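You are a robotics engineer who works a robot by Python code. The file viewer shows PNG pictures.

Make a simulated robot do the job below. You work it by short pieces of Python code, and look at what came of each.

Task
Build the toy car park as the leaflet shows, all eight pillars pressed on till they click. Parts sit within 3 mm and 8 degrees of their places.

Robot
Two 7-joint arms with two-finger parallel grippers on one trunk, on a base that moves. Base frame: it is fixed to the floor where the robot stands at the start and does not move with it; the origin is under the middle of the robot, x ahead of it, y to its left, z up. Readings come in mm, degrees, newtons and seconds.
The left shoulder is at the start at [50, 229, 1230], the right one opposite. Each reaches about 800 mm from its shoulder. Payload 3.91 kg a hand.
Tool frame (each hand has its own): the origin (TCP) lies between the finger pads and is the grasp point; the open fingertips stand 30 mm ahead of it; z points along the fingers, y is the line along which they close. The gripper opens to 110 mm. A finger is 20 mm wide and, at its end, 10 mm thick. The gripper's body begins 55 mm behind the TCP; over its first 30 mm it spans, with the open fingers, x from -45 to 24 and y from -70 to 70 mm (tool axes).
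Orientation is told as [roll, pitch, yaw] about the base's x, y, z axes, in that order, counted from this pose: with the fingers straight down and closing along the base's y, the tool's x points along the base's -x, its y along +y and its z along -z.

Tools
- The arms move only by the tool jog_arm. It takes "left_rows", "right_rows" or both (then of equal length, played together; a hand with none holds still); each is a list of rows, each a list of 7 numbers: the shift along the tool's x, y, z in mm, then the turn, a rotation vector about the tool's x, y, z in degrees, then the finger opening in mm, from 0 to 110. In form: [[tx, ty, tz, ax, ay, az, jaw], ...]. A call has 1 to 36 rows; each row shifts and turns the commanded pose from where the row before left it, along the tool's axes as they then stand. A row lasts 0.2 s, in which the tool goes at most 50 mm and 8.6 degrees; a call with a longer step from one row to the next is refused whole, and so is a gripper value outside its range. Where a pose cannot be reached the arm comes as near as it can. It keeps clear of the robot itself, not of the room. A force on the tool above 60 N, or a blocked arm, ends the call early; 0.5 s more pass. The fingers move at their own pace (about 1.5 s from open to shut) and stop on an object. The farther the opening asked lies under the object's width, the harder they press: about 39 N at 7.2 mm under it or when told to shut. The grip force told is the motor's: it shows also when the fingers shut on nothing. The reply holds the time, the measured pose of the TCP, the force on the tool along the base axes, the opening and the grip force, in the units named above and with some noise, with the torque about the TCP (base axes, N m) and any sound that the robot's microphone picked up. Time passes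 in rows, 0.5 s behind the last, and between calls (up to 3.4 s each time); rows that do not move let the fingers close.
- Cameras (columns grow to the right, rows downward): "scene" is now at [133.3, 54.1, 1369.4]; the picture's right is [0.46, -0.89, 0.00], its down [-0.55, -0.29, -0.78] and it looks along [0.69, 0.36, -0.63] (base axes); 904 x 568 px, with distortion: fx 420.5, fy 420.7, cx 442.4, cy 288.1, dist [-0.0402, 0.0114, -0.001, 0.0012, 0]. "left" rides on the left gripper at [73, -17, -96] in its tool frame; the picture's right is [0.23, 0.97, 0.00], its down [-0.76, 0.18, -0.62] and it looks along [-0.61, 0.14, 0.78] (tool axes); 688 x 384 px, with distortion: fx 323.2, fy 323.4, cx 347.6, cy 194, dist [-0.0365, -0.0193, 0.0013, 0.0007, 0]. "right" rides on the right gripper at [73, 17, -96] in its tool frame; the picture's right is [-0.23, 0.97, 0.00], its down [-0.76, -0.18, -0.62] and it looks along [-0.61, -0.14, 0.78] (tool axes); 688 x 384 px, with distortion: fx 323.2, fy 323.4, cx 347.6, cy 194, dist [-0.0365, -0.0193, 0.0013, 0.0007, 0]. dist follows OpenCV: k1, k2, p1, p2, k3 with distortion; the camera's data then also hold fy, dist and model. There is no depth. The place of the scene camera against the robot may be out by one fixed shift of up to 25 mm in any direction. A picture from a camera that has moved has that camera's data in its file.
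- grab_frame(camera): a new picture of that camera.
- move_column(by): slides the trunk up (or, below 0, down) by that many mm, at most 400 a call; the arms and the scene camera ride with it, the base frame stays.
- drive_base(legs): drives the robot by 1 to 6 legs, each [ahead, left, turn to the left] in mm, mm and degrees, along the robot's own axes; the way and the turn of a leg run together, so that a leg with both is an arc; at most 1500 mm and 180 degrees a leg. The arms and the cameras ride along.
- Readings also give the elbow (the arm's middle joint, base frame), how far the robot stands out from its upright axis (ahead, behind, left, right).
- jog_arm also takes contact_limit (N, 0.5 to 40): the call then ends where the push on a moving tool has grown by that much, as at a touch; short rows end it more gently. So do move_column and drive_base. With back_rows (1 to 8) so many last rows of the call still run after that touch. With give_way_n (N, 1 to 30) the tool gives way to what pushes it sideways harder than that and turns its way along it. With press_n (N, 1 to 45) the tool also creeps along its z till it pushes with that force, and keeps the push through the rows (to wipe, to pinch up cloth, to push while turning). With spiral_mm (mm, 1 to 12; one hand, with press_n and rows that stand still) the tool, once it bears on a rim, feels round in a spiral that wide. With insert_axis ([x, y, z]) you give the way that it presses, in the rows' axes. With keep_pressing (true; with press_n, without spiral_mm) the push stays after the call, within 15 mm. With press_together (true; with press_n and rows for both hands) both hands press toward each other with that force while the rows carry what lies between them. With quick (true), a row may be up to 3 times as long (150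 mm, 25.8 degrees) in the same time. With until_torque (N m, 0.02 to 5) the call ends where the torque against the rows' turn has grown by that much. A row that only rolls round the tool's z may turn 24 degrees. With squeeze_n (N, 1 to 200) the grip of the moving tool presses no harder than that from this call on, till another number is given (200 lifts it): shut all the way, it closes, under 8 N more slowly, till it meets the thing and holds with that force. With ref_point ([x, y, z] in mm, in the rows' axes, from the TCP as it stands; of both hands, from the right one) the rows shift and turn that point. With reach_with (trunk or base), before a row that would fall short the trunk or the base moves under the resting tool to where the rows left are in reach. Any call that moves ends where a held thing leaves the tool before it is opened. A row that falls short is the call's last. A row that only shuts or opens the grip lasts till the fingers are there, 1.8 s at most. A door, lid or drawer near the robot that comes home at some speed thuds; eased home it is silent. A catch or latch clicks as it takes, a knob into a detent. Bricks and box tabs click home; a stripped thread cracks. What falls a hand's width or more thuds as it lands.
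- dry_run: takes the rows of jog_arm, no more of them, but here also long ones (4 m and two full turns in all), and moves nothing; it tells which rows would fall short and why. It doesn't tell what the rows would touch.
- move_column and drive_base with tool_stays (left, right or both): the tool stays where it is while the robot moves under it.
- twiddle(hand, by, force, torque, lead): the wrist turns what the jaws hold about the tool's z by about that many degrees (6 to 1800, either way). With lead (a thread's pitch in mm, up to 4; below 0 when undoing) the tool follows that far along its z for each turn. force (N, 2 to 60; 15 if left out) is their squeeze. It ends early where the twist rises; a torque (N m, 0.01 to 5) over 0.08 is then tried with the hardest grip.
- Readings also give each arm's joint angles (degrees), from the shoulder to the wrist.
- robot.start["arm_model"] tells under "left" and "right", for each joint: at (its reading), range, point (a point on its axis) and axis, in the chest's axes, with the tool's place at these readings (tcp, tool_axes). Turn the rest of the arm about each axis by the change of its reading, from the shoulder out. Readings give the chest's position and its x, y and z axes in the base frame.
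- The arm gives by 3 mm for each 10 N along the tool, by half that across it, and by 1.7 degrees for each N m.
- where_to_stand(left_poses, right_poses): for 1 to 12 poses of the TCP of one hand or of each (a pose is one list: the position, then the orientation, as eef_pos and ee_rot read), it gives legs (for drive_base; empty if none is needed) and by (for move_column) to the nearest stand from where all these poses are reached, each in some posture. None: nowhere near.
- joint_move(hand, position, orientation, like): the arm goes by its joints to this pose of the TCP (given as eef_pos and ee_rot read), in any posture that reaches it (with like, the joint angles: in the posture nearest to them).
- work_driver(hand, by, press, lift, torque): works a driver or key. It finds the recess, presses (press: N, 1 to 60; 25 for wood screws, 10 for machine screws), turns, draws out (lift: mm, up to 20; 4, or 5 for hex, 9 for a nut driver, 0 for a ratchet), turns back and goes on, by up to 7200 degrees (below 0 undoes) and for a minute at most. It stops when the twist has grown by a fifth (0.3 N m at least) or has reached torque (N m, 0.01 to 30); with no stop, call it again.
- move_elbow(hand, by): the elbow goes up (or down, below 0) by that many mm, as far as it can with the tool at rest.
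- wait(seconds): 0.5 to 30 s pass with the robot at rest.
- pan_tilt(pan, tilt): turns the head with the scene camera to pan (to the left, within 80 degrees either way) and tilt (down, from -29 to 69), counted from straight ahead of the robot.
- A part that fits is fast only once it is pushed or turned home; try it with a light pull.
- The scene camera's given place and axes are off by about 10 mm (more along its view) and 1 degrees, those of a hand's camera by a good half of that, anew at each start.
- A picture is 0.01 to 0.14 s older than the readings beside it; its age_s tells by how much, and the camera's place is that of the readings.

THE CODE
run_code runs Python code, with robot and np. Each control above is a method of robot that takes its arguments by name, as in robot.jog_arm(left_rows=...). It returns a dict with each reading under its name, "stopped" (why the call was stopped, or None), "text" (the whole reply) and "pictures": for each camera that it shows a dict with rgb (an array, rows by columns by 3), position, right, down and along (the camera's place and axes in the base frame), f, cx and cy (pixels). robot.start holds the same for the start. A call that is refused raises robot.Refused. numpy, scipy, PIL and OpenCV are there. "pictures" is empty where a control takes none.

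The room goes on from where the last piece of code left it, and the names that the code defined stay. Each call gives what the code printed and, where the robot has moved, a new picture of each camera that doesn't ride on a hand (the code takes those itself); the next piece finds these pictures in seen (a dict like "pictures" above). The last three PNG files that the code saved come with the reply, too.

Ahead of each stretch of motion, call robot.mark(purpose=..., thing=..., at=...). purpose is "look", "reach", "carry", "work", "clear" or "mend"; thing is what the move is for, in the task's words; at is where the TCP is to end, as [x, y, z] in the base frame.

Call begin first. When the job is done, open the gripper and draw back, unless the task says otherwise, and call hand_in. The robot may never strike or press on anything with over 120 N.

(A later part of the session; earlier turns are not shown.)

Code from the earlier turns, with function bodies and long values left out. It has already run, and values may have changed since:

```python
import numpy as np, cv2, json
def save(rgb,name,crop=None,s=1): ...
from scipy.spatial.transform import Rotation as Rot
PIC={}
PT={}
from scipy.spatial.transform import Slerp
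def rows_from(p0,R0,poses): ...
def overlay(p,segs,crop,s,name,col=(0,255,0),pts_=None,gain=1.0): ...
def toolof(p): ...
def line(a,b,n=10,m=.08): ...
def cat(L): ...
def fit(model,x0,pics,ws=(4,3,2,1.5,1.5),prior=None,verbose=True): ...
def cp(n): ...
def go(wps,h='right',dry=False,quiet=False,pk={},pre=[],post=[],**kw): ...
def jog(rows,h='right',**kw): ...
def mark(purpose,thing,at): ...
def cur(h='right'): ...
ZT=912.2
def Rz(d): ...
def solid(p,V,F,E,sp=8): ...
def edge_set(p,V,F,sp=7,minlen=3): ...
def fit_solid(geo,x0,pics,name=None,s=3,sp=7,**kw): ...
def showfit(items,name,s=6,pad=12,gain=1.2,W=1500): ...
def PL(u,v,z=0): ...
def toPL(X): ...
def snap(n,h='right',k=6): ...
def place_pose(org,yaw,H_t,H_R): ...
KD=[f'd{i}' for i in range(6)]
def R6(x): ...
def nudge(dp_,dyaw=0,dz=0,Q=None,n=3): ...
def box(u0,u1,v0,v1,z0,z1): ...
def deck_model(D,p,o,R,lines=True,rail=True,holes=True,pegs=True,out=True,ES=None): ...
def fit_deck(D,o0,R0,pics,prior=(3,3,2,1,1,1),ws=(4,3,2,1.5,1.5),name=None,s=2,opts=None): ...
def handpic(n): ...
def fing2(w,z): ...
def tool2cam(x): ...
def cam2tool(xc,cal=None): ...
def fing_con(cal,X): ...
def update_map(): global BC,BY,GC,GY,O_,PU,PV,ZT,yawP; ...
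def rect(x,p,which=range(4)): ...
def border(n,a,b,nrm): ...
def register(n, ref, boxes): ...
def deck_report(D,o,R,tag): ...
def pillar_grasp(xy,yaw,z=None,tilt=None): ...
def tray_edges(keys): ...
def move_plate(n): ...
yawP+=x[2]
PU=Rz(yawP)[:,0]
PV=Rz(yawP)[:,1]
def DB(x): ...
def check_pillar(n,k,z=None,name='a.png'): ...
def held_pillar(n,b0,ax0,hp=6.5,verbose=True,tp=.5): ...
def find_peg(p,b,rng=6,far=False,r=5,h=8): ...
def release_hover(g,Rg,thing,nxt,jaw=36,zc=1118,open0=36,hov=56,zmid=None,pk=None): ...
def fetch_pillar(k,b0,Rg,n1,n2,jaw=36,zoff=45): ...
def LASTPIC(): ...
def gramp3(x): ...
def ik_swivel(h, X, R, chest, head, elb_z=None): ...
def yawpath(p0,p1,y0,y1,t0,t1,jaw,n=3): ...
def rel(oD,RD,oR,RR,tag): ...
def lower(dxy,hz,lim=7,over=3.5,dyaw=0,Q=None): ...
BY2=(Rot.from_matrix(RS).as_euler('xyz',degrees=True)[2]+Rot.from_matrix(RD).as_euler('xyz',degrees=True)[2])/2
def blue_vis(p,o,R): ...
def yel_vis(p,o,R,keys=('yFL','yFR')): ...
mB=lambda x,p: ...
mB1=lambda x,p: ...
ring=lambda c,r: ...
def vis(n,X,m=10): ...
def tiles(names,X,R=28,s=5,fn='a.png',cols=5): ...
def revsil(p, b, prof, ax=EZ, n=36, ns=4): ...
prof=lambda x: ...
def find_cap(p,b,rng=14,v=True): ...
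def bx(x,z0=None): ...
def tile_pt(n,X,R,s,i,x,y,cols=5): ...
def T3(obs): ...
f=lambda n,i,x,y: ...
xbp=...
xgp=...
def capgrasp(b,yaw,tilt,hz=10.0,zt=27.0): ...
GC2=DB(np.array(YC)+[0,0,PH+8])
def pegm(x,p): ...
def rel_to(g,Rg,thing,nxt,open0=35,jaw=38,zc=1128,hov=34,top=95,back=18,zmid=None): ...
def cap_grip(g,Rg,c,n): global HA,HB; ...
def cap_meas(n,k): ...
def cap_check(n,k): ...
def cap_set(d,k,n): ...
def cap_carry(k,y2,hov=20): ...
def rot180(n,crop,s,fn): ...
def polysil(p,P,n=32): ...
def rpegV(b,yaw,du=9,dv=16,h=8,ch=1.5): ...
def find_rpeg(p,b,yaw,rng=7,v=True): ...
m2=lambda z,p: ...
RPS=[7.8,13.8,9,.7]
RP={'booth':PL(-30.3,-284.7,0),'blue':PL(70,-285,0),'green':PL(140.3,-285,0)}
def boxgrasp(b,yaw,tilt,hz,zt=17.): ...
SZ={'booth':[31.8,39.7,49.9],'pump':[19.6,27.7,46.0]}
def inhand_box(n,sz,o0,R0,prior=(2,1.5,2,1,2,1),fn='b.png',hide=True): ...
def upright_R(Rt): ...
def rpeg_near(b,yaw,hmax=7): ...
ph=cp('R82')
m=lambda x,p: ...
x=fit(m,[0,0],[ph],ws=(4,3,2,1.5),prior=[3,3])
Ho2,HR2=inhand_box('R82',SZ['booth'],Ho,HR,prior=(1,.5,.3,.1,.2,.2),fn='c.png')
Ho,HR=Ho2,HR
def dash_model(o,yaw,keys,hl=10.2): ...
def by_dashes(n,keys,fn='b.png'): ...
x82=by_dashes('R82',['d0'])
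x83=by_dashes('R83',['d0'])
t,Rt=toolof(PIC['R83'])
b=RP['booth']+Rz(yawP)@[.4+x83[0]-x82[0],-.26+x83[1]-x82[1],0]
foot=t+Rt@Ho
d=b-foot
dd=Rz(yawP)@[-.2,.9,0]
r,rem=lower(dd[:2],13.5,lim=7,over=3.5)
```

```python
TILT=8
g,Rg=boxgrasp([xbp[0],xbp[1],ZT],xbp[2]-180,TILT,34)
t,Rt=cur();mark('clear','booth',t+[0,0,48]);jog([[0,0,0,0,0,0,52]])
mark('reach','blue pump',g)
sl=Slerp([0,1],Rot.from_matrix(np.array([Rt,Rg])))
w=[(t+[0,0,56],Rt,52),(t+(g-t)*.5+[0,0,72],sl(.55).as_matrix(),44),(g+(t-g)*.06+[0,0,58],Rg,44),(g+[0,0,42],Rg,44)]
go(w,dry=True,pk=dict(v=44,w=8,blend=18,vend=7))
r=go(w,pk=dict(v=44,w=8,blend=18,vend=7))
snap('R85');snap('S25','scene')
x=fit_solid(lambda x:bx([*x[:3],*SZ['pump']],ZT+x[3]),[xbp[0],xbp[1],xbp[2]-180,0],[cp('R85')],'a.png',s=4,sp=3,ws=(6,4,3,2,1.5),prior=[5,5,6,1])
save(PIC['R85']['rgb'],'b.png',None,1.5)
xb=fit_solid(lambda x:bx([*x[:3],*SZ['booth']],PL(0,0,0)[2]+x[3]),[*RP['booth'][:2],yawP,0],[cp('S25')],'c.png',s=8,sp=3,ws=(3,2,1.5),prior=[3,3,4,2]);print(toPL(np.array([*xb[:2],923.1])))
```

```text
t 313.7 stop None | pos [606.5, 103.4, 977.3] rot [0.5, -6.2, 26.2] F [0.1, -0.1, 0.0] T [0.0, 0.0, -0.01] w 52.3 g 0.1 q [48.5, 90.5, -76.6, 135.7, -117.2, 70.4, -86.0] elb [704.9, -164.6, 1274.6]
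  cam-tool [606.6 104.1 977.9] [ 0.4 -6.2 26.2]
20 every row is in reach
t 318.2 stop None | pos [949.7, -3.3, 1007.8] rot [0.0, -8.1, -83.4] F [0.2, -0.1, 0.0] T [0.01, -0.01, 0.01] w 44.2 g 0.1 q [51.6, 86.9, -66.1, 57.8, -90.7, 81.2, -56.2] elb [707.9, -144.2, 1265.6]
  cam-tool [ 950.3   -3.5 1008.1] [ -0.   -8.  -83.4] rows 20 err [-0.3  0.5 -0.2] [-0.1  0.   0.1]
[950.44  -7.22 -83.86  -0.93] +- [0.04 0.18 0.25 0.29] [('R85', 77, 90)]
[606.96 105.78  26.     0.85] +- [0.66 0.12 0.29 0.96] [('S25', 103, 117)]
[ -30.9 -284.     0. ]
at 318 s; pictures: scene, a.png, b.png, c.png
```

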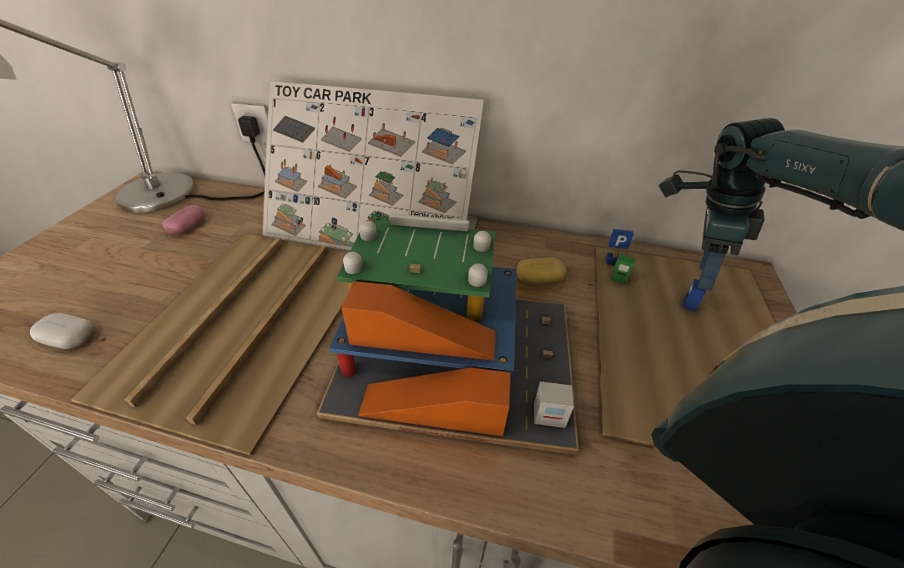

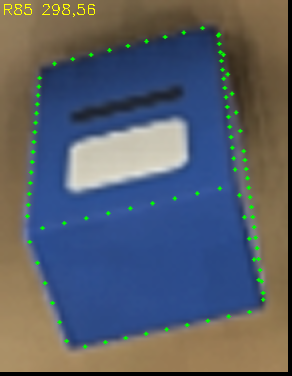

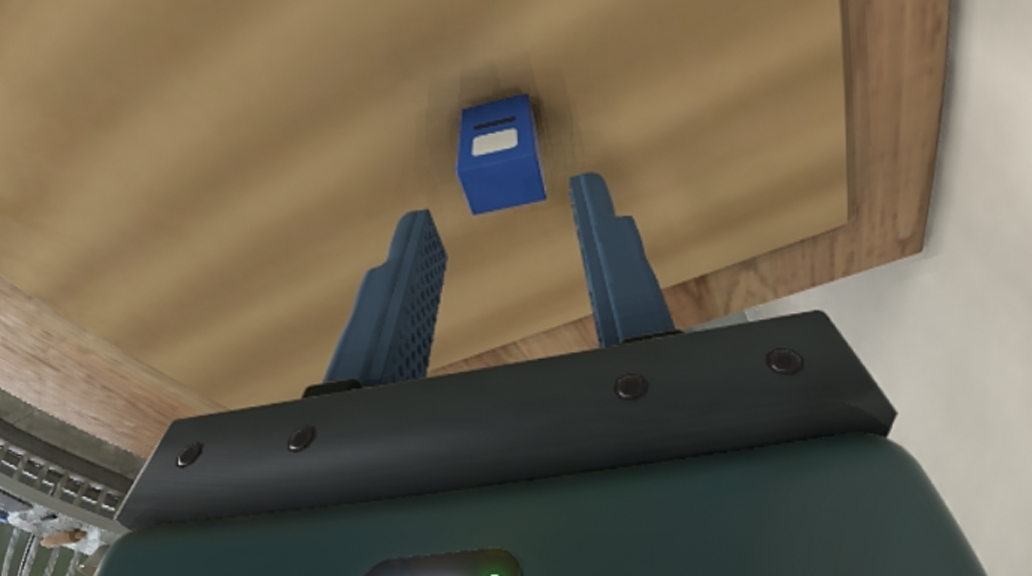

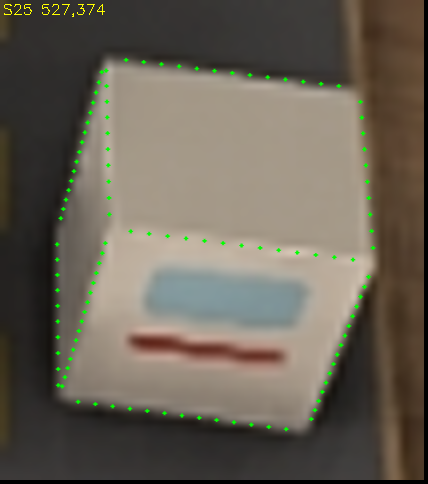

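```python
def pump_grip(x,n,jaw=44):
    global Ho,HR
    g,Rg=boxgrasp([x[0],x[1],ZT],x[2],TILT,34)
    r=go([(g,Rg,jaw)],pk=dict(v=18,acc=7,vend=4),post=[0]);snap(n)
    t,Rt=toolof(PIC[n]);o0=Rt.T@(np.array([x[0],x[1],ZT])-t);R0=upright_R(Rt);o0[1]=-.3
    Ho,HR=inhand_box(n,SZ['pump'],o0,R0,prior=(2,.5,.3,.1,.2,.2),fn='c.png');print(o0,Ho,np.degrees(Rot.from_matrix(R0.T@HR).as_rotvec()))
    w=[v for k,v in r.items() if k.startswith('right') and ('open' in k or 'width' in k)][0]
    return r['stopped'] is None and 25.5<w<28.5 and np.linalg.norm(Ho-o0)<2.5
def pump_carry(key,thing,hov=34,up=45):
    q,Rq=place_pose(RP[key],yawP,Ho,HR);t,Rt=cur();mark('carry',thing,q)
    sl=Slerp([0,1],Rot.from_matrix(np.array([Rt,Rq])))
    w=[(t+[0,0,up]+(q-t)*.015,sl(.03).as_matrix(),0),(t+(q-t)*.5+[0,0,up+16],sl(.68).as_matrix(),0),(q+(t-q)*.14+[0,0,hov+14],Rq,0),(q+[0,0,hov],Rq,0)]
    return go(w,pk=dict(v=42,w=8,blend=22,vend=6))
def pump_meas(n,key):
    global Ho,HR
    ph=cp(n);t,Rt=toolof(PIC[n])
    m=lambda x,p:rpeg_near(RP[key]+Rz(yawP)@[x[0],x[1],0],yawP,8)
    x=fit(m,[0,0],[ph],ws=(4,3,2,1.5),prior=[3,3]);b=RP[key]+Rz(yawP)@[x[0],x[1],0]
    b2,it=find_rpeg(ph,b,yawP,rng=1.4);print('outline',Rz(-yawP)@(b2-RP[key]))
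    showfit([(ph,m(x,ph)[0]),it],'a.png',s=12,pad=10)
    Ho,HR=inhand_box(n,SZ['pump'],Ho,HR,prior=(1,.5,.3,.1,.2,.2),fn='c.png');print(Ho)
    foot=t+Rt@Ho;print('need (plate frame)',Rz(-yawP)@(b-foot),Rz(-yawP)@(b2-foot),'rot',Rot.from_matrix(Rz(-yawP)@Rt@HR).as_euler('xyz',degrees=True))
    save(PIC[n]['rgb'],'b.png',None,1.6);return b-foot,b2-foot
ok=pump_grip([950.5,-6.8,-83.7],'R86');print(ok)
if ok:
    pump_carry('blue','blue pump');snap('R87');d1,d2=pump_meas('R87','blue')
```

```text
t 320.5 stop None | pos [950.8, -4.6, 966.0] rot [0.0, -8.1, -83.4] F [0.1, -0.3, 0.2] T [0.01, -0.02, 0.02] w 27.0 g 39.3 q [49.3, 83.6, -70.9, 54.0, -87.6, 74.5, -57.2] elb [709.8, -135.6, 1252.7]
  cam-tool [950.6  -4.8 966. ] [ -0.1  -8.1 -83.3] rows 7 err [ 0.3 -0.4 -0.2] [-0.1  0.1  0.4]
[ 1.27 -0.6  -0.92  0.02  0.33 -0.26] +- [0.12 0.06 0.17 0.08 0.11 0.15] [('R86', 98, 135)]
[ 5.2 -0.3 50.4] [ 4.  -0.9 51.5] [ 0.   0.3 -0.3]
True
t 325.2 stop None | pos [694.6, 150.9, 1007.8] rot [-0.1, -8.8, 26.2] F [-0.3, -0.3, 0.1] T [-0.03, -0.03, 0.02] w 27.0 g 38.6 q [49.5, 88.1, -65.4, 119.6, -108.0, 75.0, -102.4] elb [706.1, -152.0, 1268.1]
  cam-tool [ 695.3  150.9 1008.3] [-0.1 -8.8 26.2] rows 21 err [ 0.9  2.3 -0.3] [ 0.1 -0.4 -0.3]
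[1.57 0.43] +- [0.07 0.09] [('R87', 26, 26)]
[699.21 150.25] +- [0.07 0.08] [('R87', 32, 32)]
outline [1.6 0.3 0. ]
[-0.17  0.44 -0.11  0.    0.15 -0.16] +- [0.12 0.06 0.16 0.08 0.11 0.16] [('R87', 96, 135)]
[ 4.2 -0.5 51.5]
need (plate frame) [ -0.5  -1.6 -33.7] [ -0.5  -1.7 -33.7] rot [-0.1 -0.3 -0.4]
at 325 s; pictures: scene, a.png, c.png, b.png
```

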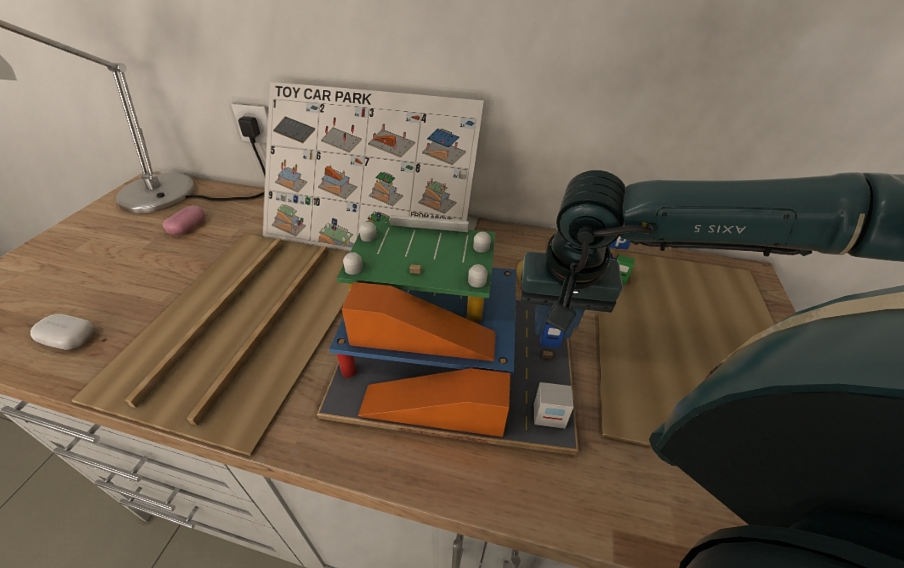

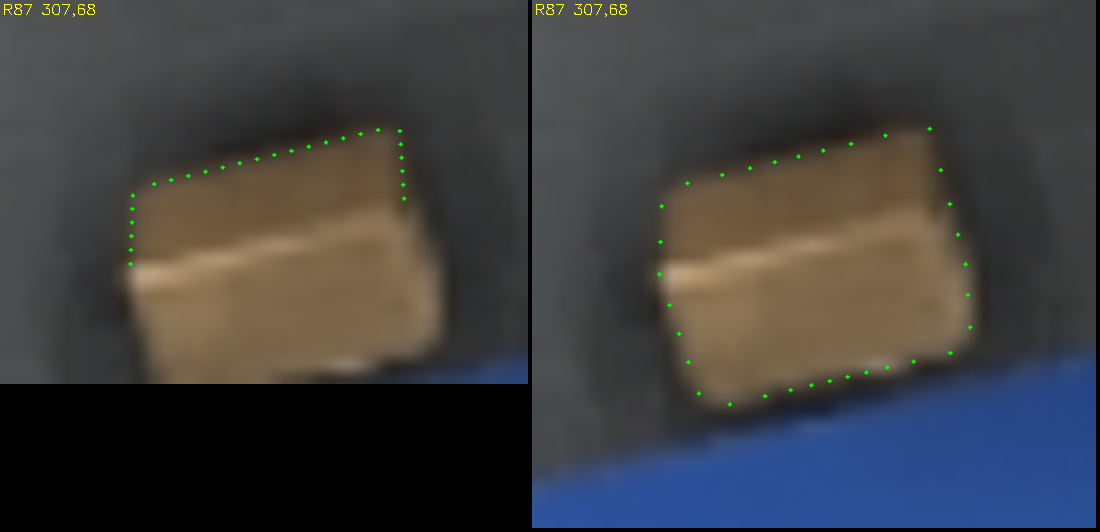

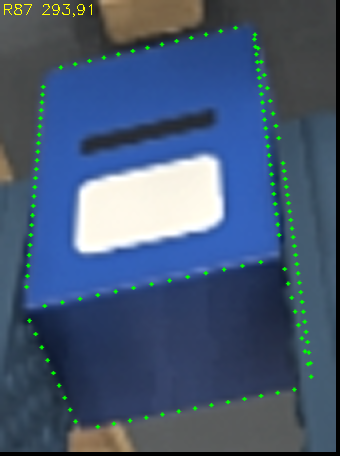

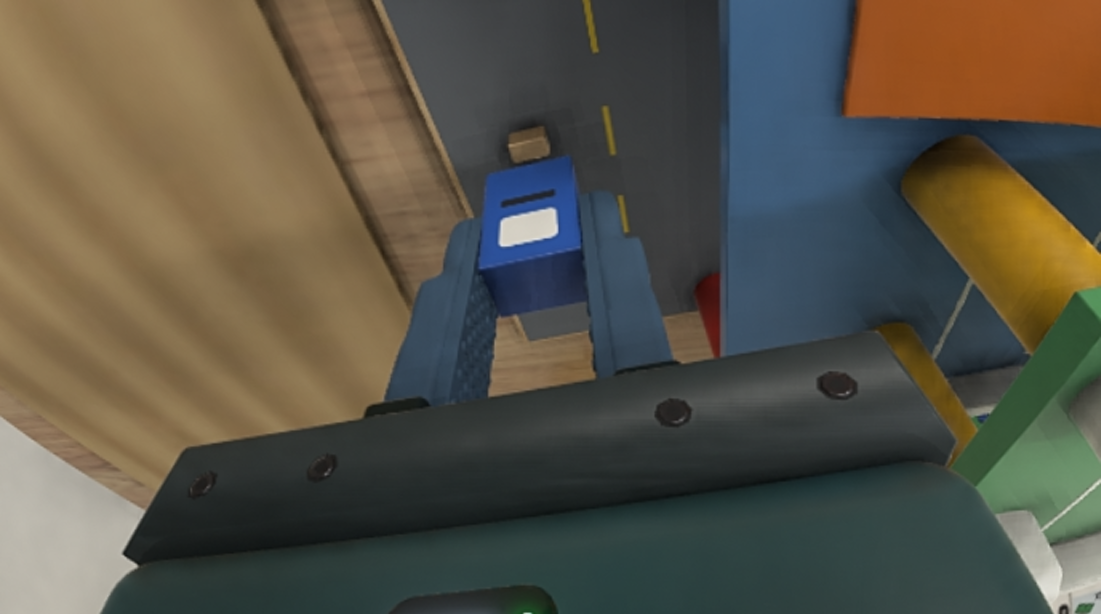

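```python
def by_dashes3(n,keys,fn='b.png',zp=1.5):
    ph=cp(n);m=lambda x,p:dash_model(PL(x[0],-255+x[1],x[2]),yawP,keys)
    x=fit(m,[0,0,0],[ph],ws=(3,2,1.5),prior=[2,2,zp]);showfit([(ph,m(x,ph)[0])],fn,s=4,pad=15);return x
xa=by_dashes('R87',['d2','d3']);xa3=by_dashes3('R87',['d2','d3'])
d=Rz(yawP)@[-.5,-1.6,0];t,Rt=cur();mark('work','blue pump',t+d+[0,0,-33.7])
r=nudge(d[:2],.3,20.5,n=4)
snap('R88');xb_=by_dashes('R88',['d2','d3']);xb3=by_dashes3('R88',['d2','d3']);t,Rt=toolof(PIC['R88'])
b=RP['blue']+Rz(yawP)@[1.6+xb_[0]-xa[0],.35+xb_[1]-xa[1],0]
foot=t+Rt@Ho;print('need (plate frame)',Rz(-yawP)@(b-foot),Rot.from_matrix(Rz(-yawP)@Rt@HR).as_euler('xyz',degrees=True));d=b-foot
save(PIC['R88']['rgb'],'a.png',(220,0,480,260),3)
```

```text
[0.35 0.22] +- [0.09 0.05] [('R87', 44, 52)]
[0.29 0.21 0.12] +- [0.39 0.06 0.81] [('R87', 44, 52)]
t 326.2 stop None | pos [695.1, 148.9, 987.7] rot [-0.1, -8.8, 26.6] F [-0.1, 0.1, 0.7] T [-0.01, -0.02, 0.0] w 27.0 g 39.5 q [47.4, 87.2, -66.9, 118.4, -110.2, 71.9, -102.3] elb [707.4, -146.5, 1261.4]
  cam-tool [694.6 149.6 987.5] [-0.1 -8.8 26.6]
[-0.48  0.28] +- [0.07 0.05] [('R88', 49, 52)]
[-0.47  0.28 -0.02] +- [0.22 0.05 0.45] [('R88', 49, 52)]
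need (plate frame) [ -0.1  -0.8 -12.8] [-0.1 -0.2  0.1]
at 326 s; pictures: scene, b.png, a.png
```

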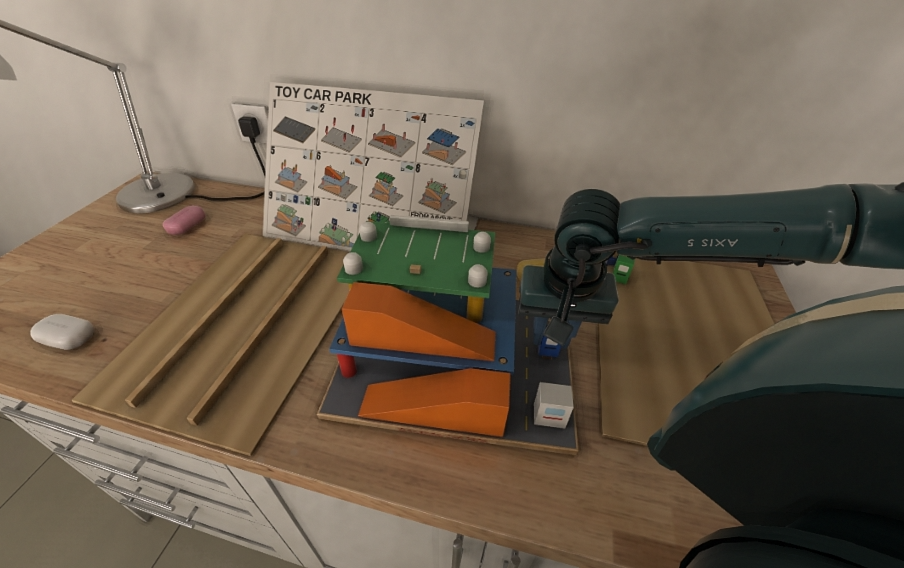

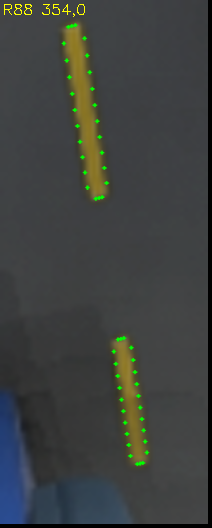

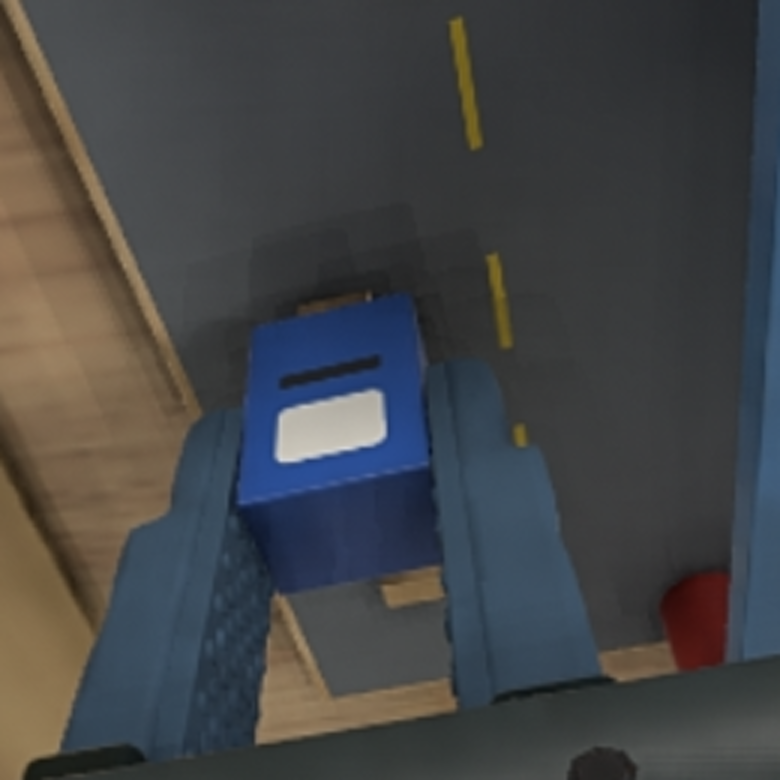

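```python
dd=Rz(yawP)@[-.1,-.7,0]
r,rem=lower(dd[:2],12.8,lim=7,over=3.5);print(rem)
snap('R89');save(PIC['R89']['rgb'],'c.png',(220,0,480,260),3)
if rem<2:
    TILT=10
    g,Rg=boxgrasp([xgp[0],xgp[1],ZT],xgp[2],TILT,34)
    t,Rt=cur();mark('clear','blue pump',t+[0,0,48]);jog([[0,0,0,0,0,0,42]])
    mark('reach','green pump',g)
    sl=Slerp([0,1],Rot.from_matrix(np.array([Rt,Rg])))
    w=[(t+[0,0,54],Rt,42),(t+(g-t)*.5+[0,0,62],sl(.6).as_matrix(),42),(g+(t-g)*.08+[0,0,54],Rg,42),(g+[0,0,42],Rg,42)]
    r=go(w,pk=dict(v=44,w=8,blend=18,vend=7))
    snap('R90');snap('S26','scene')
    x=fit_solid(lambda x:bx([*x[:3],*SZ['pump']],ZT+x[3]),[*xgp[:3],0],[cp('R90')],'a.png',s=4,sp=3,ws=(6,4,3,2,1.5),prior=[5,5,6,1])
    save(PIC['R90']['rgb'],'b.png',None,1.5)
```

```text
t 328.3 stop stopped in row 7 (right hand): the force on the tool changed by as much as was asked; the commanded pose now lies on the row's line, as far along as the tool got | pos [696.3, 147.6, 974.3] rot [-0.1, -8.8, 26.6] F [-0.4, 0.6, 0.7] T [0.02, 0.02, -0.02] w 27.0 g 39.0 q [46.0, 86.5, -67.8, 117.4, -111.6, 70.1, -102.0] elb [709.5, -148.1, 1260.6]
  cam-tool [696.7 147.7 973.9] [-0.1 -8.8 26.6]
   ["stopped in row 7 (right hand): the force on the tool changed by as much as was asked; the commanded pose now lies on the row's line, as far along as the tool got"]
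went down 13.61462834155418 of 12.8
-0.8146283415541795
t 329.0 stop None | pos [695.2, 147.4, 973.8] rot [-0.2, -8.8, 26.6] F [-0.9, 0.9, -0.3] T [0.01, 0.01, 0.01] w 41.9 g 0.0 q [45.9, 86.5, -67.9, 117.5, -111.8, 70.0, -101.8] elb [709.5, -148.1, 1260.6]
  cam-tool [694.9 148.2 973.5] [-0.2 -8.8 26.6]
t 331.9 stop None | pos [947.7, 114.0, 1009.1] rot [0.1, -9.6, 9.3] F [0.3, 0.4, -0.6] T [-0.04, -0.01, 0.01] w 41.9 g 0.1 q [51.9, 78.2, -57.7, 61.6, -100.5, 74.8, -137.3] elb [713.5, -107.2, 1240.0]
  cam-tool [ 947.8  114.5 1008.1] [ 0.1 -9.6  9.4] rows 12 err [ 1.1 -2.  -0. ] [0.  0.4 0.1]
[950.   116.76  10.27   0.79] +- [0.19 0.04 0.27 0.32] [('R90', 76, 90)]
at 332 s; pictures: scene, c.png, a.png, b.png
```

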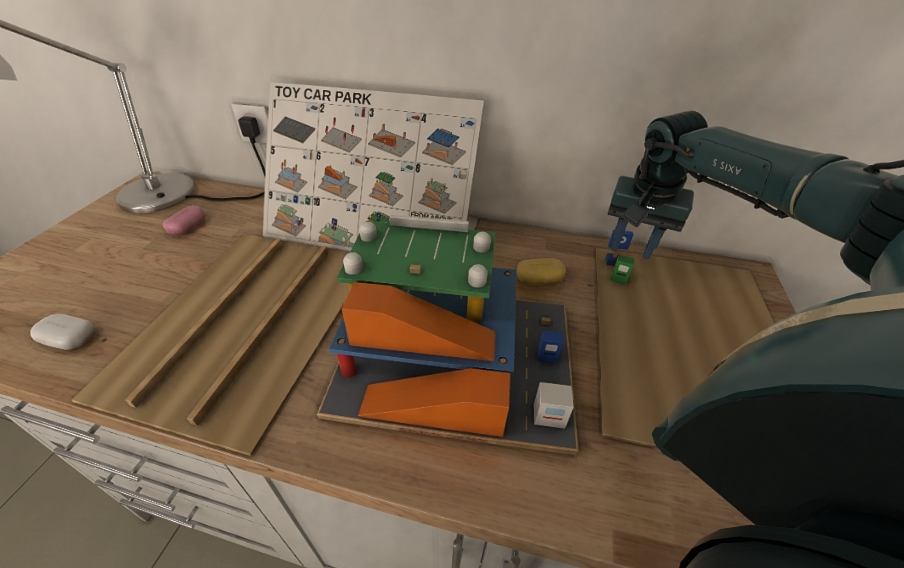

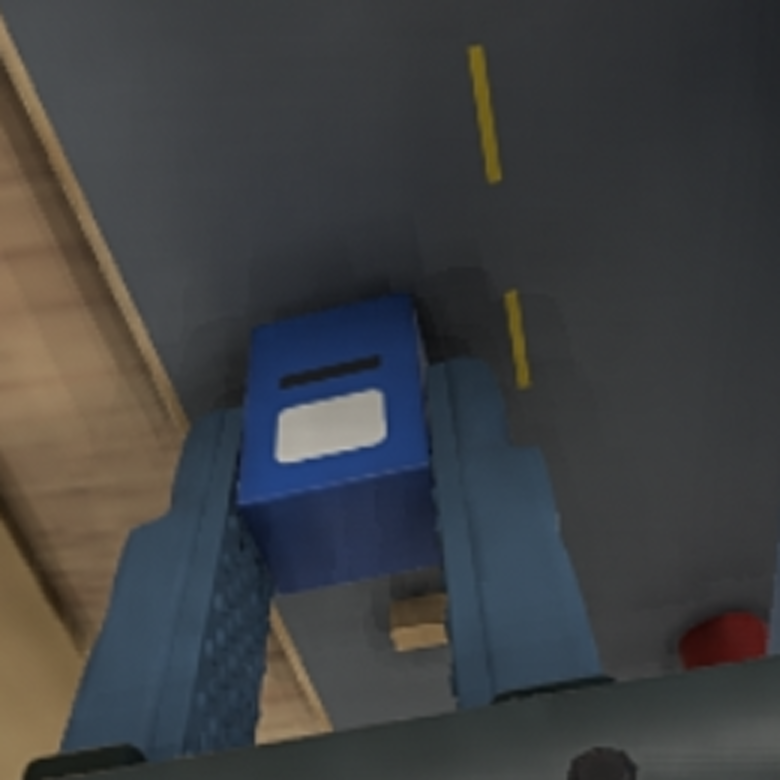

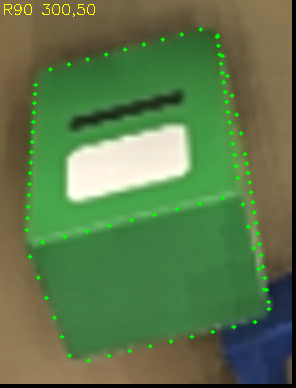

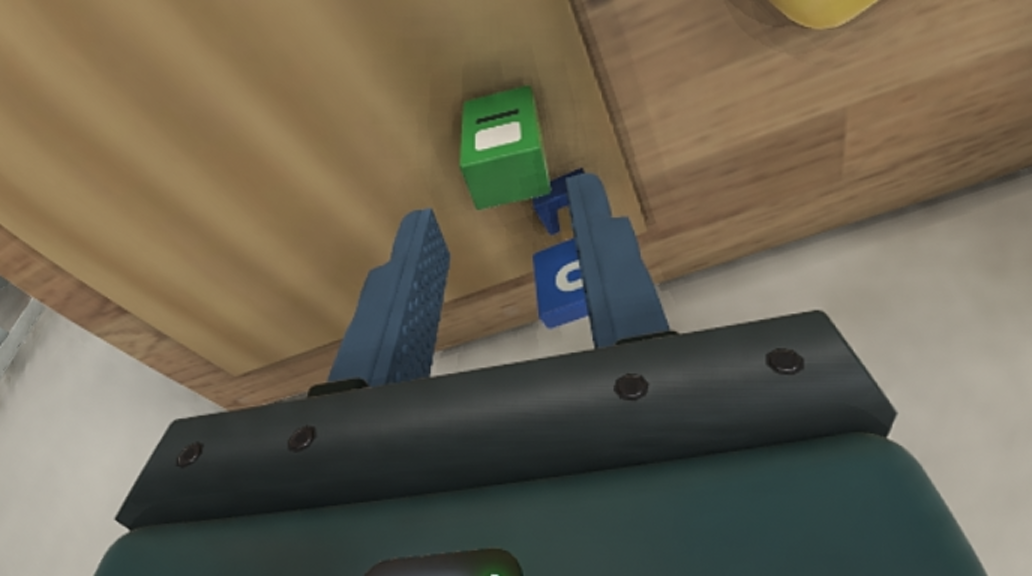

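```python
ok=pump_grip([949.8,116.8,9.7],'R91',42);print(ok)
if ok:
    pump_carry('green','green pump',up=44);snap('R92');d1,d2=pump_meas('R92','green')
    xa=by_dashes('R92',['d4','d5'],'d.png')
```

```text
t 334.0 stop None | pos [946.6, 117.4, 964.6] rot [-0.1, -10.2, 9.5] F [-0.3, 0.6, -1.1] T [0.0, -0.03, 0.02] w 27.0 g 38.8 q [48.2, 75.3, -59.2, 58.8, -100.6, 69.0, -136.9] elb [712.8, -99.6, 1223.9]
  cam-tool [947.1 117.5 965.1] [ -0.2 -10.2   9.6] rows 7 err [ 0.2  1.2 -1.1] [-0.1 -0.2 -0.1]
[ 0.82  0.02 -0.59  0.13  0.32 -0.01] +- [0.14 0.07 0.17 0.08 0.12 0.17] [('R91', 89, 133)]
[ 6.3 -0.3 49.3] [ 5.6 -0.3 50.1] [ 0.1  0.3 -0. ]
True
t 336.5 stop None | pos [756.5, 178.0, 1007.9] rot [0.2, -10.4, 26.1] F [-0.3, -0.6, 0.1] T [0.05, 0.03, 0.01] w 27.0 g 39.0 q [46.4, 83.1, -58.4, 105.4, -107.4, 75.5, -113.3] elb [710.2, -135.7, 1250.1]
  cam-tool [ 756.5  178.5 1007.9] [  0.2 -10.4  26.1] rows 11 err [-1.1 -0.5  0.6] [0.2 0.3 0. ]
[ 0.14 -0.18] +- [0.08 0.1 ] [('R92', 21, 26)]
[761.18 180.12] +- [0.07 0.07] [('R92', 31, 32)]
outline [ 0.  -0.2  0. ]
[-0.02  0.1  -0.12  0.09  0.11 -0.12] +- [0.13 0.07 0.17 0.08 0.11 0.17] [('R92', 84, 132)]
[ 5.6 -0.2 50.2]
need (plate frame) [  1.5  -0.6 -34.5] [  1.4  -0.6 -34.5] rot [ 0.4  0.2 -0.1]
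[-0.84 -0.24] +- [0.07 0.05] [('R92', 52, 52)]
at 337 s; pictures: scene, c.png, b.png, d.png
```

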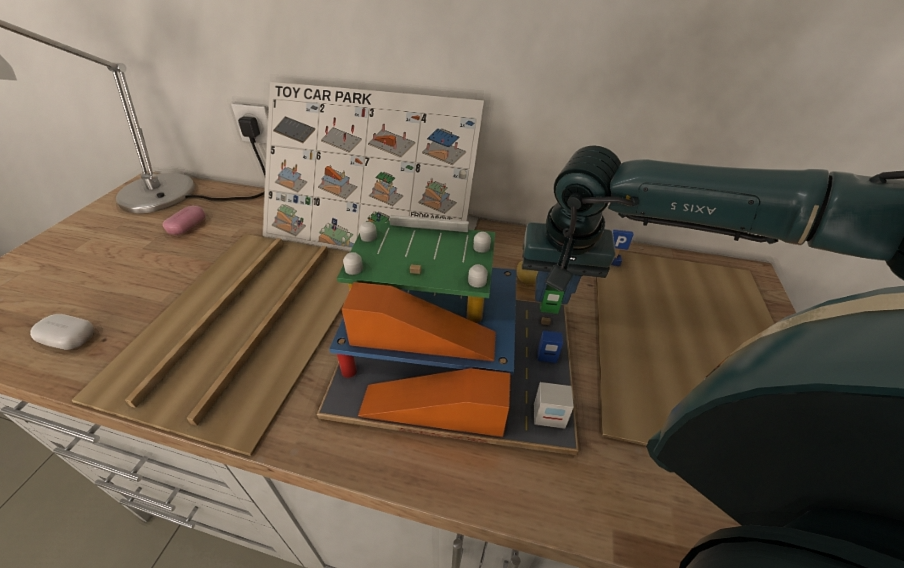

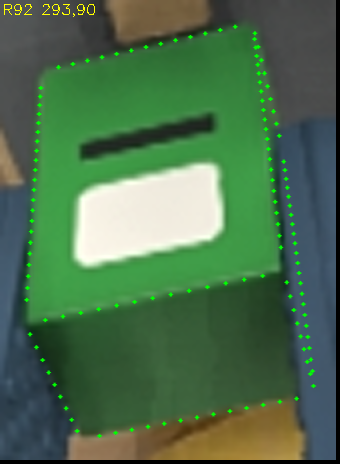

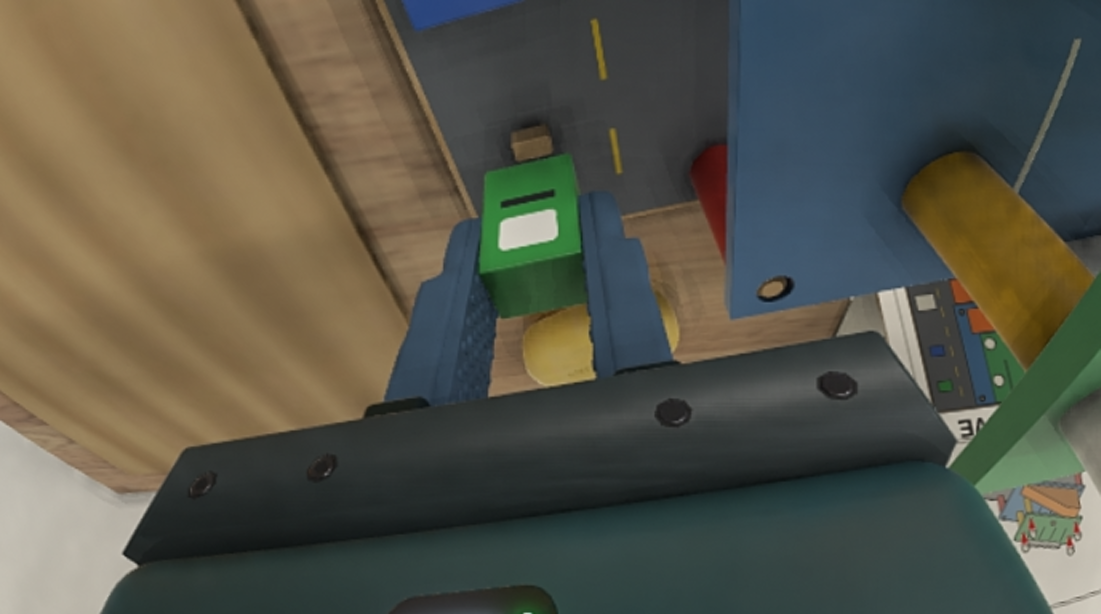

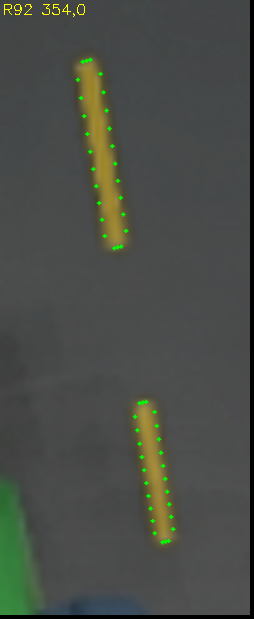

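```python
d=Rz(yawP)@[1.3,-.6,0];t,Rt=cur();mark('work','green pump',t+d+[0,0,-34.5])
r=nudge(d[:2],0,21.3,n=4)
snap('R93');xb_=by_dashes('R93',['d4','d5']);t,Rt=toolof(PIC['R93'])
b=RP['green']+Rz(yawP)@[0.05+xb_[0]-xa[0],-.2+xb_[1]-xa[1],0]
foot=t+Rt@Ho;d=b-foot;print('need (plate frame)',Rz(-yawP)@d,Rot.from_matrix(Rz(-yawP)@Rt@HR).as_euler('xyz',degrees=True))
if np.linalg.norm(d[:2])<2:
    r,rem=lower(d[:2]*.85,-d[2],lim=7,over=3.5);print(rem)
    snap('R94');save(PIC['R94']['rgb'],'c.png',(220,0,480,260),3)
```

```text
t 337.8 stop None | pos [758.9, 177.6, 986.1] rot [0.2, -10.4, 26.1] F [-0.7, -0.5, 0.7] T [-0.02, 0.0, -0.02] w 27.0 g 39.0 q [44.6, 82.0, -59.6, 103.7, -108.9, 72.7, -113.2] elb [709.1, -128.5, 1243.7]
  cam-tool [758.5 177.8 986.6] [  0.2 -10.4  26.2]
[-0.96 -1.04] +- [0.07 0.05] [('R93', 50, 52)]
need (plate frame) [ -0.2   0.2 -13.2] [ 0.4  0.2 -0.1]
t 339.3 stop None | pos [758.8, 178.6, 973.9] rot [0.2, -10.5, 26.1] F [0.3, -0.5, 6.0] T [-0.11, 0.0, 0.0] w 27.0 g 39.3 q [49.8, 81.6, -67.4, 102.7, -109.3, 70.1, -112.6] elb [711.3, -127.7, 1242.5]
  cam-tool [758.9 179.1 973.7] [  0.2 -10.5  26.2]
went down 12.892914986453661 of 13.214165123908174
0.3212501374545127
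at 339 s; pictures: scene, b.png, c.png
```

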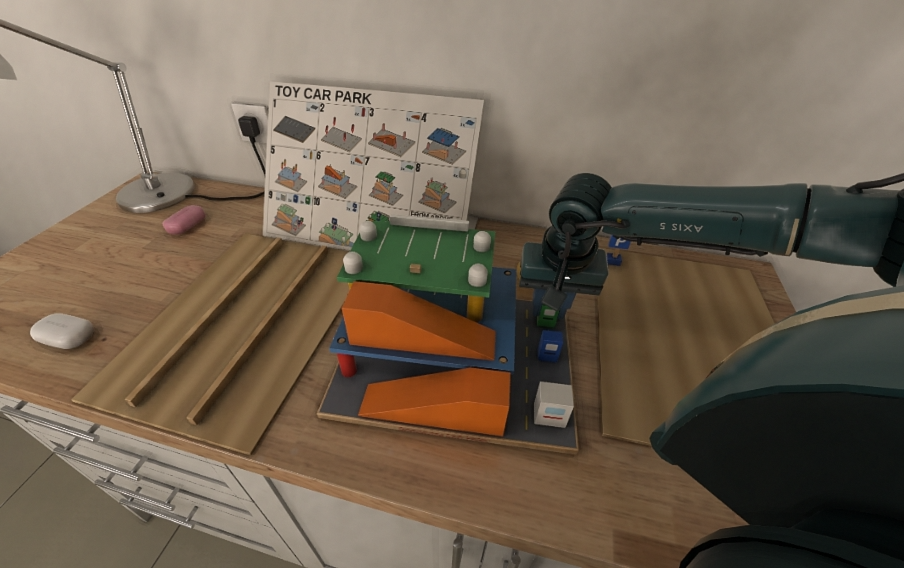

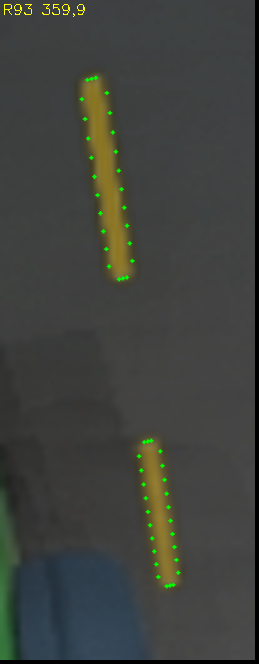

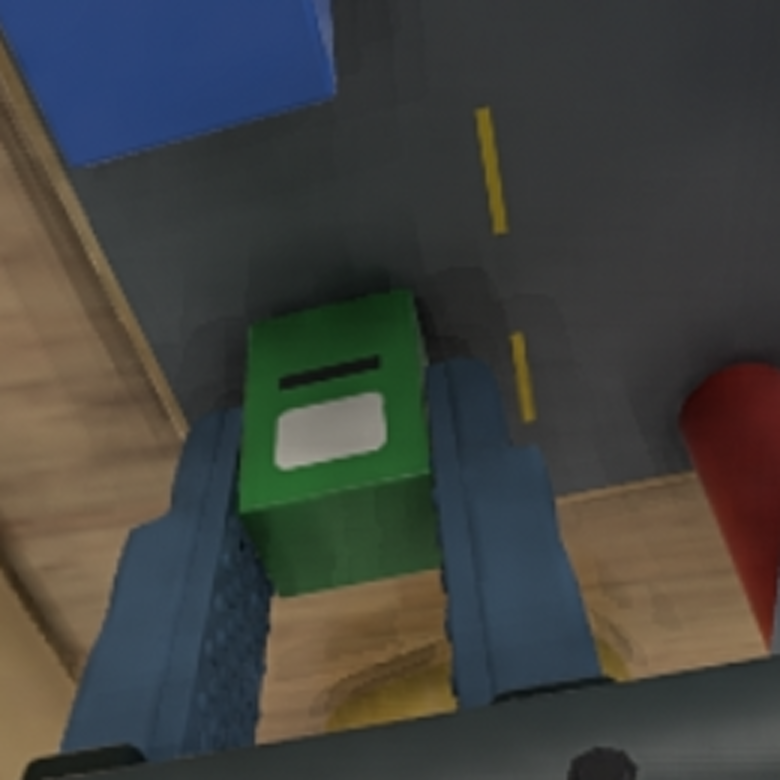

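```python
def sign_parts(s): # base du,dv,h ; board du,dv,z0,z1
    return [box(-s[0]/2,s[0]/2,-s[1]/2,s[1]/2,0,s[2]),box(-s[3]/2,s[3]/2,-s[4]/2,s[4]/2,s[5],s[6])]
def sign_model(p,o,R,s,ES,sp=2.5):
    L=[]
    for i,(V,F) in enumerate(sign_parts(s)):
        V=o+V@R.T
        if (id(p),i) not in ES: ES[(id(p),i)]=edge_set(p,V,F,sp)
        L.append(solid(p,V,F,ES[(id(p),i)]))
    return cat(L)
pics=[cp(n) for n in ['R68','R64','R5','R42','R70','R15']];ES={}
m=lambda x,p:sign_model(p,np.array([x[0],x[1],ZT]),Rz(x[2]),x[3:],ES)
xs=fit(m,[996,144,17,20,26,13,7,36,38,72],pics,ws=(6,4,3,2,1.5),prior=[4,4,5,4,4,4,2,3,3,3])
showfit([(p,m(xs,p)[0]) for p in pics],'a.png',s=3,pad=6)
```

```text
[991.6  142.94  24.75  20.02  25.54  13.37   0.12  38.29  39.71  74.21] +- [0.05 0.05 0.18 0.1  0.07 0.07 0.08 0.07 0.13 0.05] [('R68', 84, 153), ('R64', 68, 153), ('R5', 83, 153), ('R42', 56, 153), ('R70', 60, 153), ('R15', 39, 153)]
at 339 s; pictures: a.png
```

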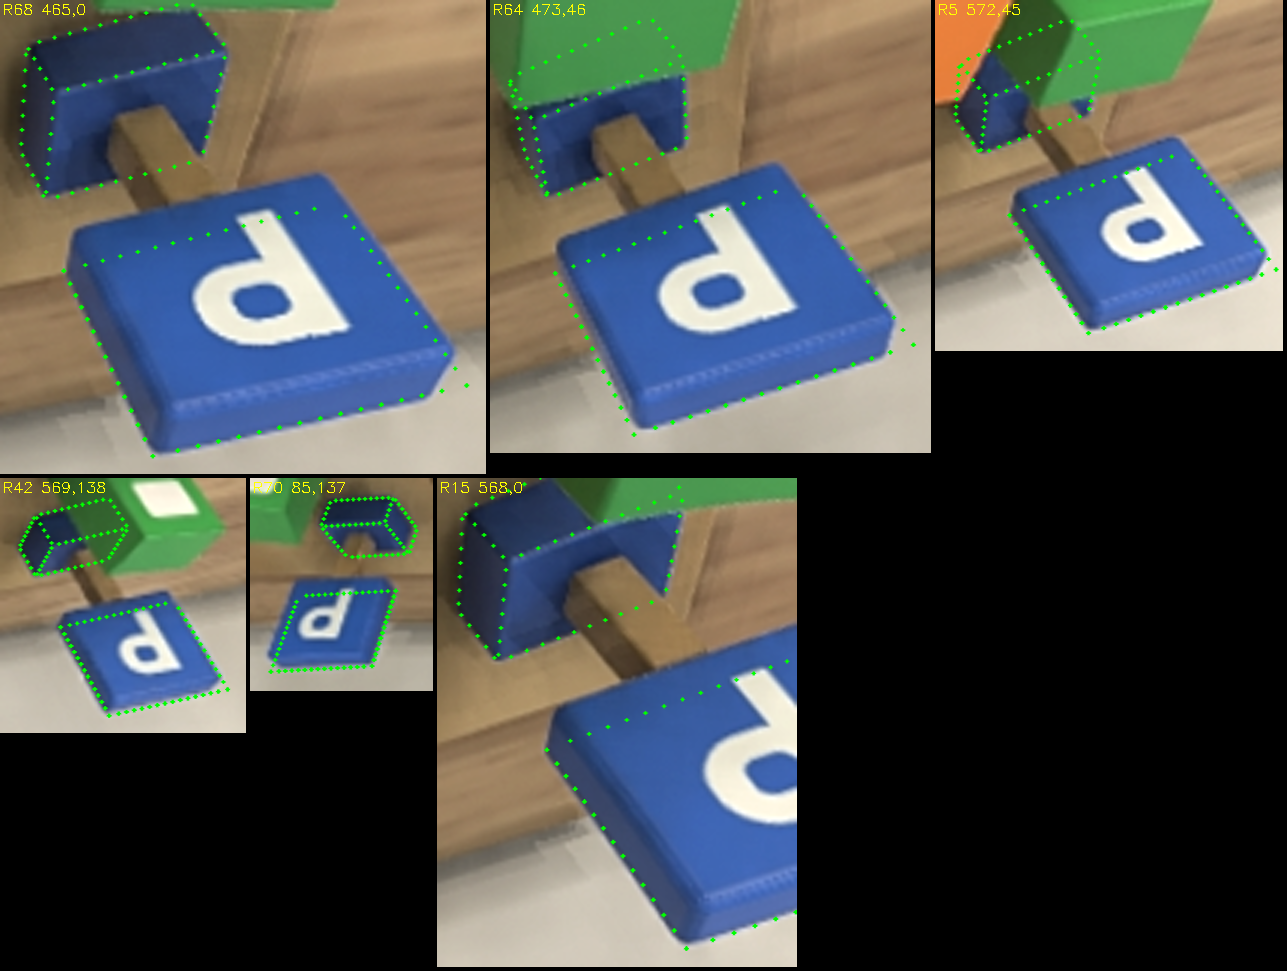

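```python
ES={}
xs=fit(m,[991.6,142.9,24,20,25.6,13.4,9,36,36,72],pics,ws=(4,3,2,1.5,1.5),prior=[2,2,3,1,1,1,1,2,2,2])
showfit([(p,m(xs,p)[0]) for p in pics],'a.png',s=3,pad=6)
```

```text
[991.08 142.26  22.77  19.9   25.2   14.23   8.62  34.99  37.53  72.31] +- [0.05 0.05 0.12 0.08 0.06 0.07 0.07 0.05 0.06 0.05] [('R68', 131, 159), ('R64', 109, 159), ('R5', 101, 159), ('R42', 82, 159), ('R70', 81, 159), ('R15', 84, 159)]
at 339 s; pictures: a.png
```

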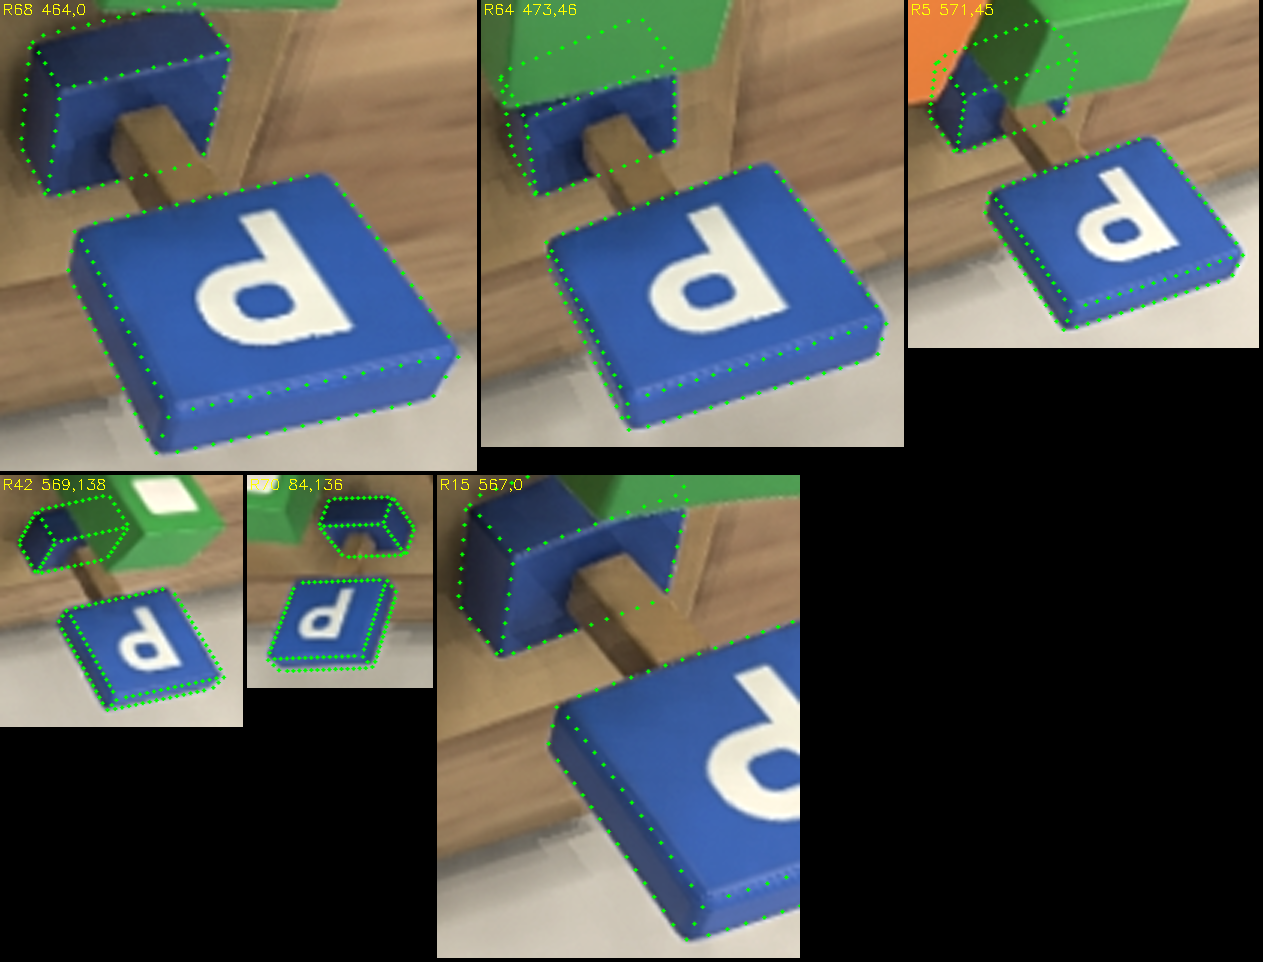

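```python
SG=list(xs[3:]);TILT=14
SPG=GC2+Rz(BY2)@[-30.6,-.3,0]
g,Rg=boxgrasp([xs[0],xs[1],ZT],xs[2],TILT,55,15);q,Rq=boxgrasp(SPG,BY2,TILT,55,15);print(g,q)
t,Rt=cur()
r=robot.dry_run(right_rows=rows_from(t,Rt,[(t+[0,0,56],Rt,42),(g+[0,0,46],Rg,50),(g,Rg,50),(g+[0,0,100],Rg,50),((g+q)/2+[0,0,125],Rq,50),(q+[0,0,55],Rq,50),(q,Rq,50),(q+[0,0,60],Rq,50)]));print(r['text'])
if r['text'].startswith('every row'):
    mark('clear','green pump',t+[0,0,48]);jog([[0,0,0,0,0,0,42]])
    mark('reach','P sign',g)
    sl=Slerp([0,1],Rot.from_matrix(np.array([Rt,Rg])))
    w=[(t+[0,0,58],Rt,42),(t+(g-t)*.5+[0,0,68],sl(.6).as_matrix(),52),(g+(t-g)*.08+[0,0,60],Rg,52),(g+[0,0,48],Rg,52)]
    r=go(w,pk=dict(v=44,w=8,blend=18,vend=7))
    snap('R95');snap('S27','scene')
    ES={};ph=cp('R95');ms=lambda x,p:sign_model(p,np.array([x[0],x[1],ZT+x[3]]),Rz(x[2]),SG,ES)
    x=fit(ms,[*xs[:3],0],[ph],ws=(5,4,3,2,1.5),prior=[4,4,4,1]);showfit([(ph,ms(x,ph)[0])],'a.png',s=5,pad=8)
    save(PIC['R95']['rgb'],'b.png',None,1.5)
```

```text
[987.7 140.9 985. ] [ 613.6  325.6 1129.8]
every row is in reach
t 340.4 stop None | pos [760.6, 180.8, 973.3] rot [0.2, -10.3, 26.2] F [-0.2, 0.4, 0.5] T [-0.01, -0.03, -0.03] w 42.5 g 0.1 q [49.8, 81.5, -67.3, 102.6, -109.2, 70.1, -112.7] elb [711.3, -127.7, 1242.5]
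  cam-tool [759.9 180.5 973. ] [  0.2 -10.3  26.2]
t 343.0 stop None | pos [986.9, 137.7, 1031.3] rot [-0.2, -14.2, 22.8] F [-0.3, -1.1, 0.1] T [0.0, -0.02, 0.0] w 51.9 g 0.0 q [60.2, 72.1, -57.4, 49.8, -105.0, 74.4, -157.2] elb [715.4, -76.4, 1232.2]
  cam-tool [ 986.2  138.4 1031.3] [ -0.3 -14.2  22.8] rows 12 err [-1.5 -2.4 -1.7] [-0.2 -0.3 -0. ]
[990.96 142.07  22.83   0.27] +- [0.15 0.05 0.24 0.22] [('R95', 124, 153)]
at 343 s; pictures: scene, a.png, b.png
```

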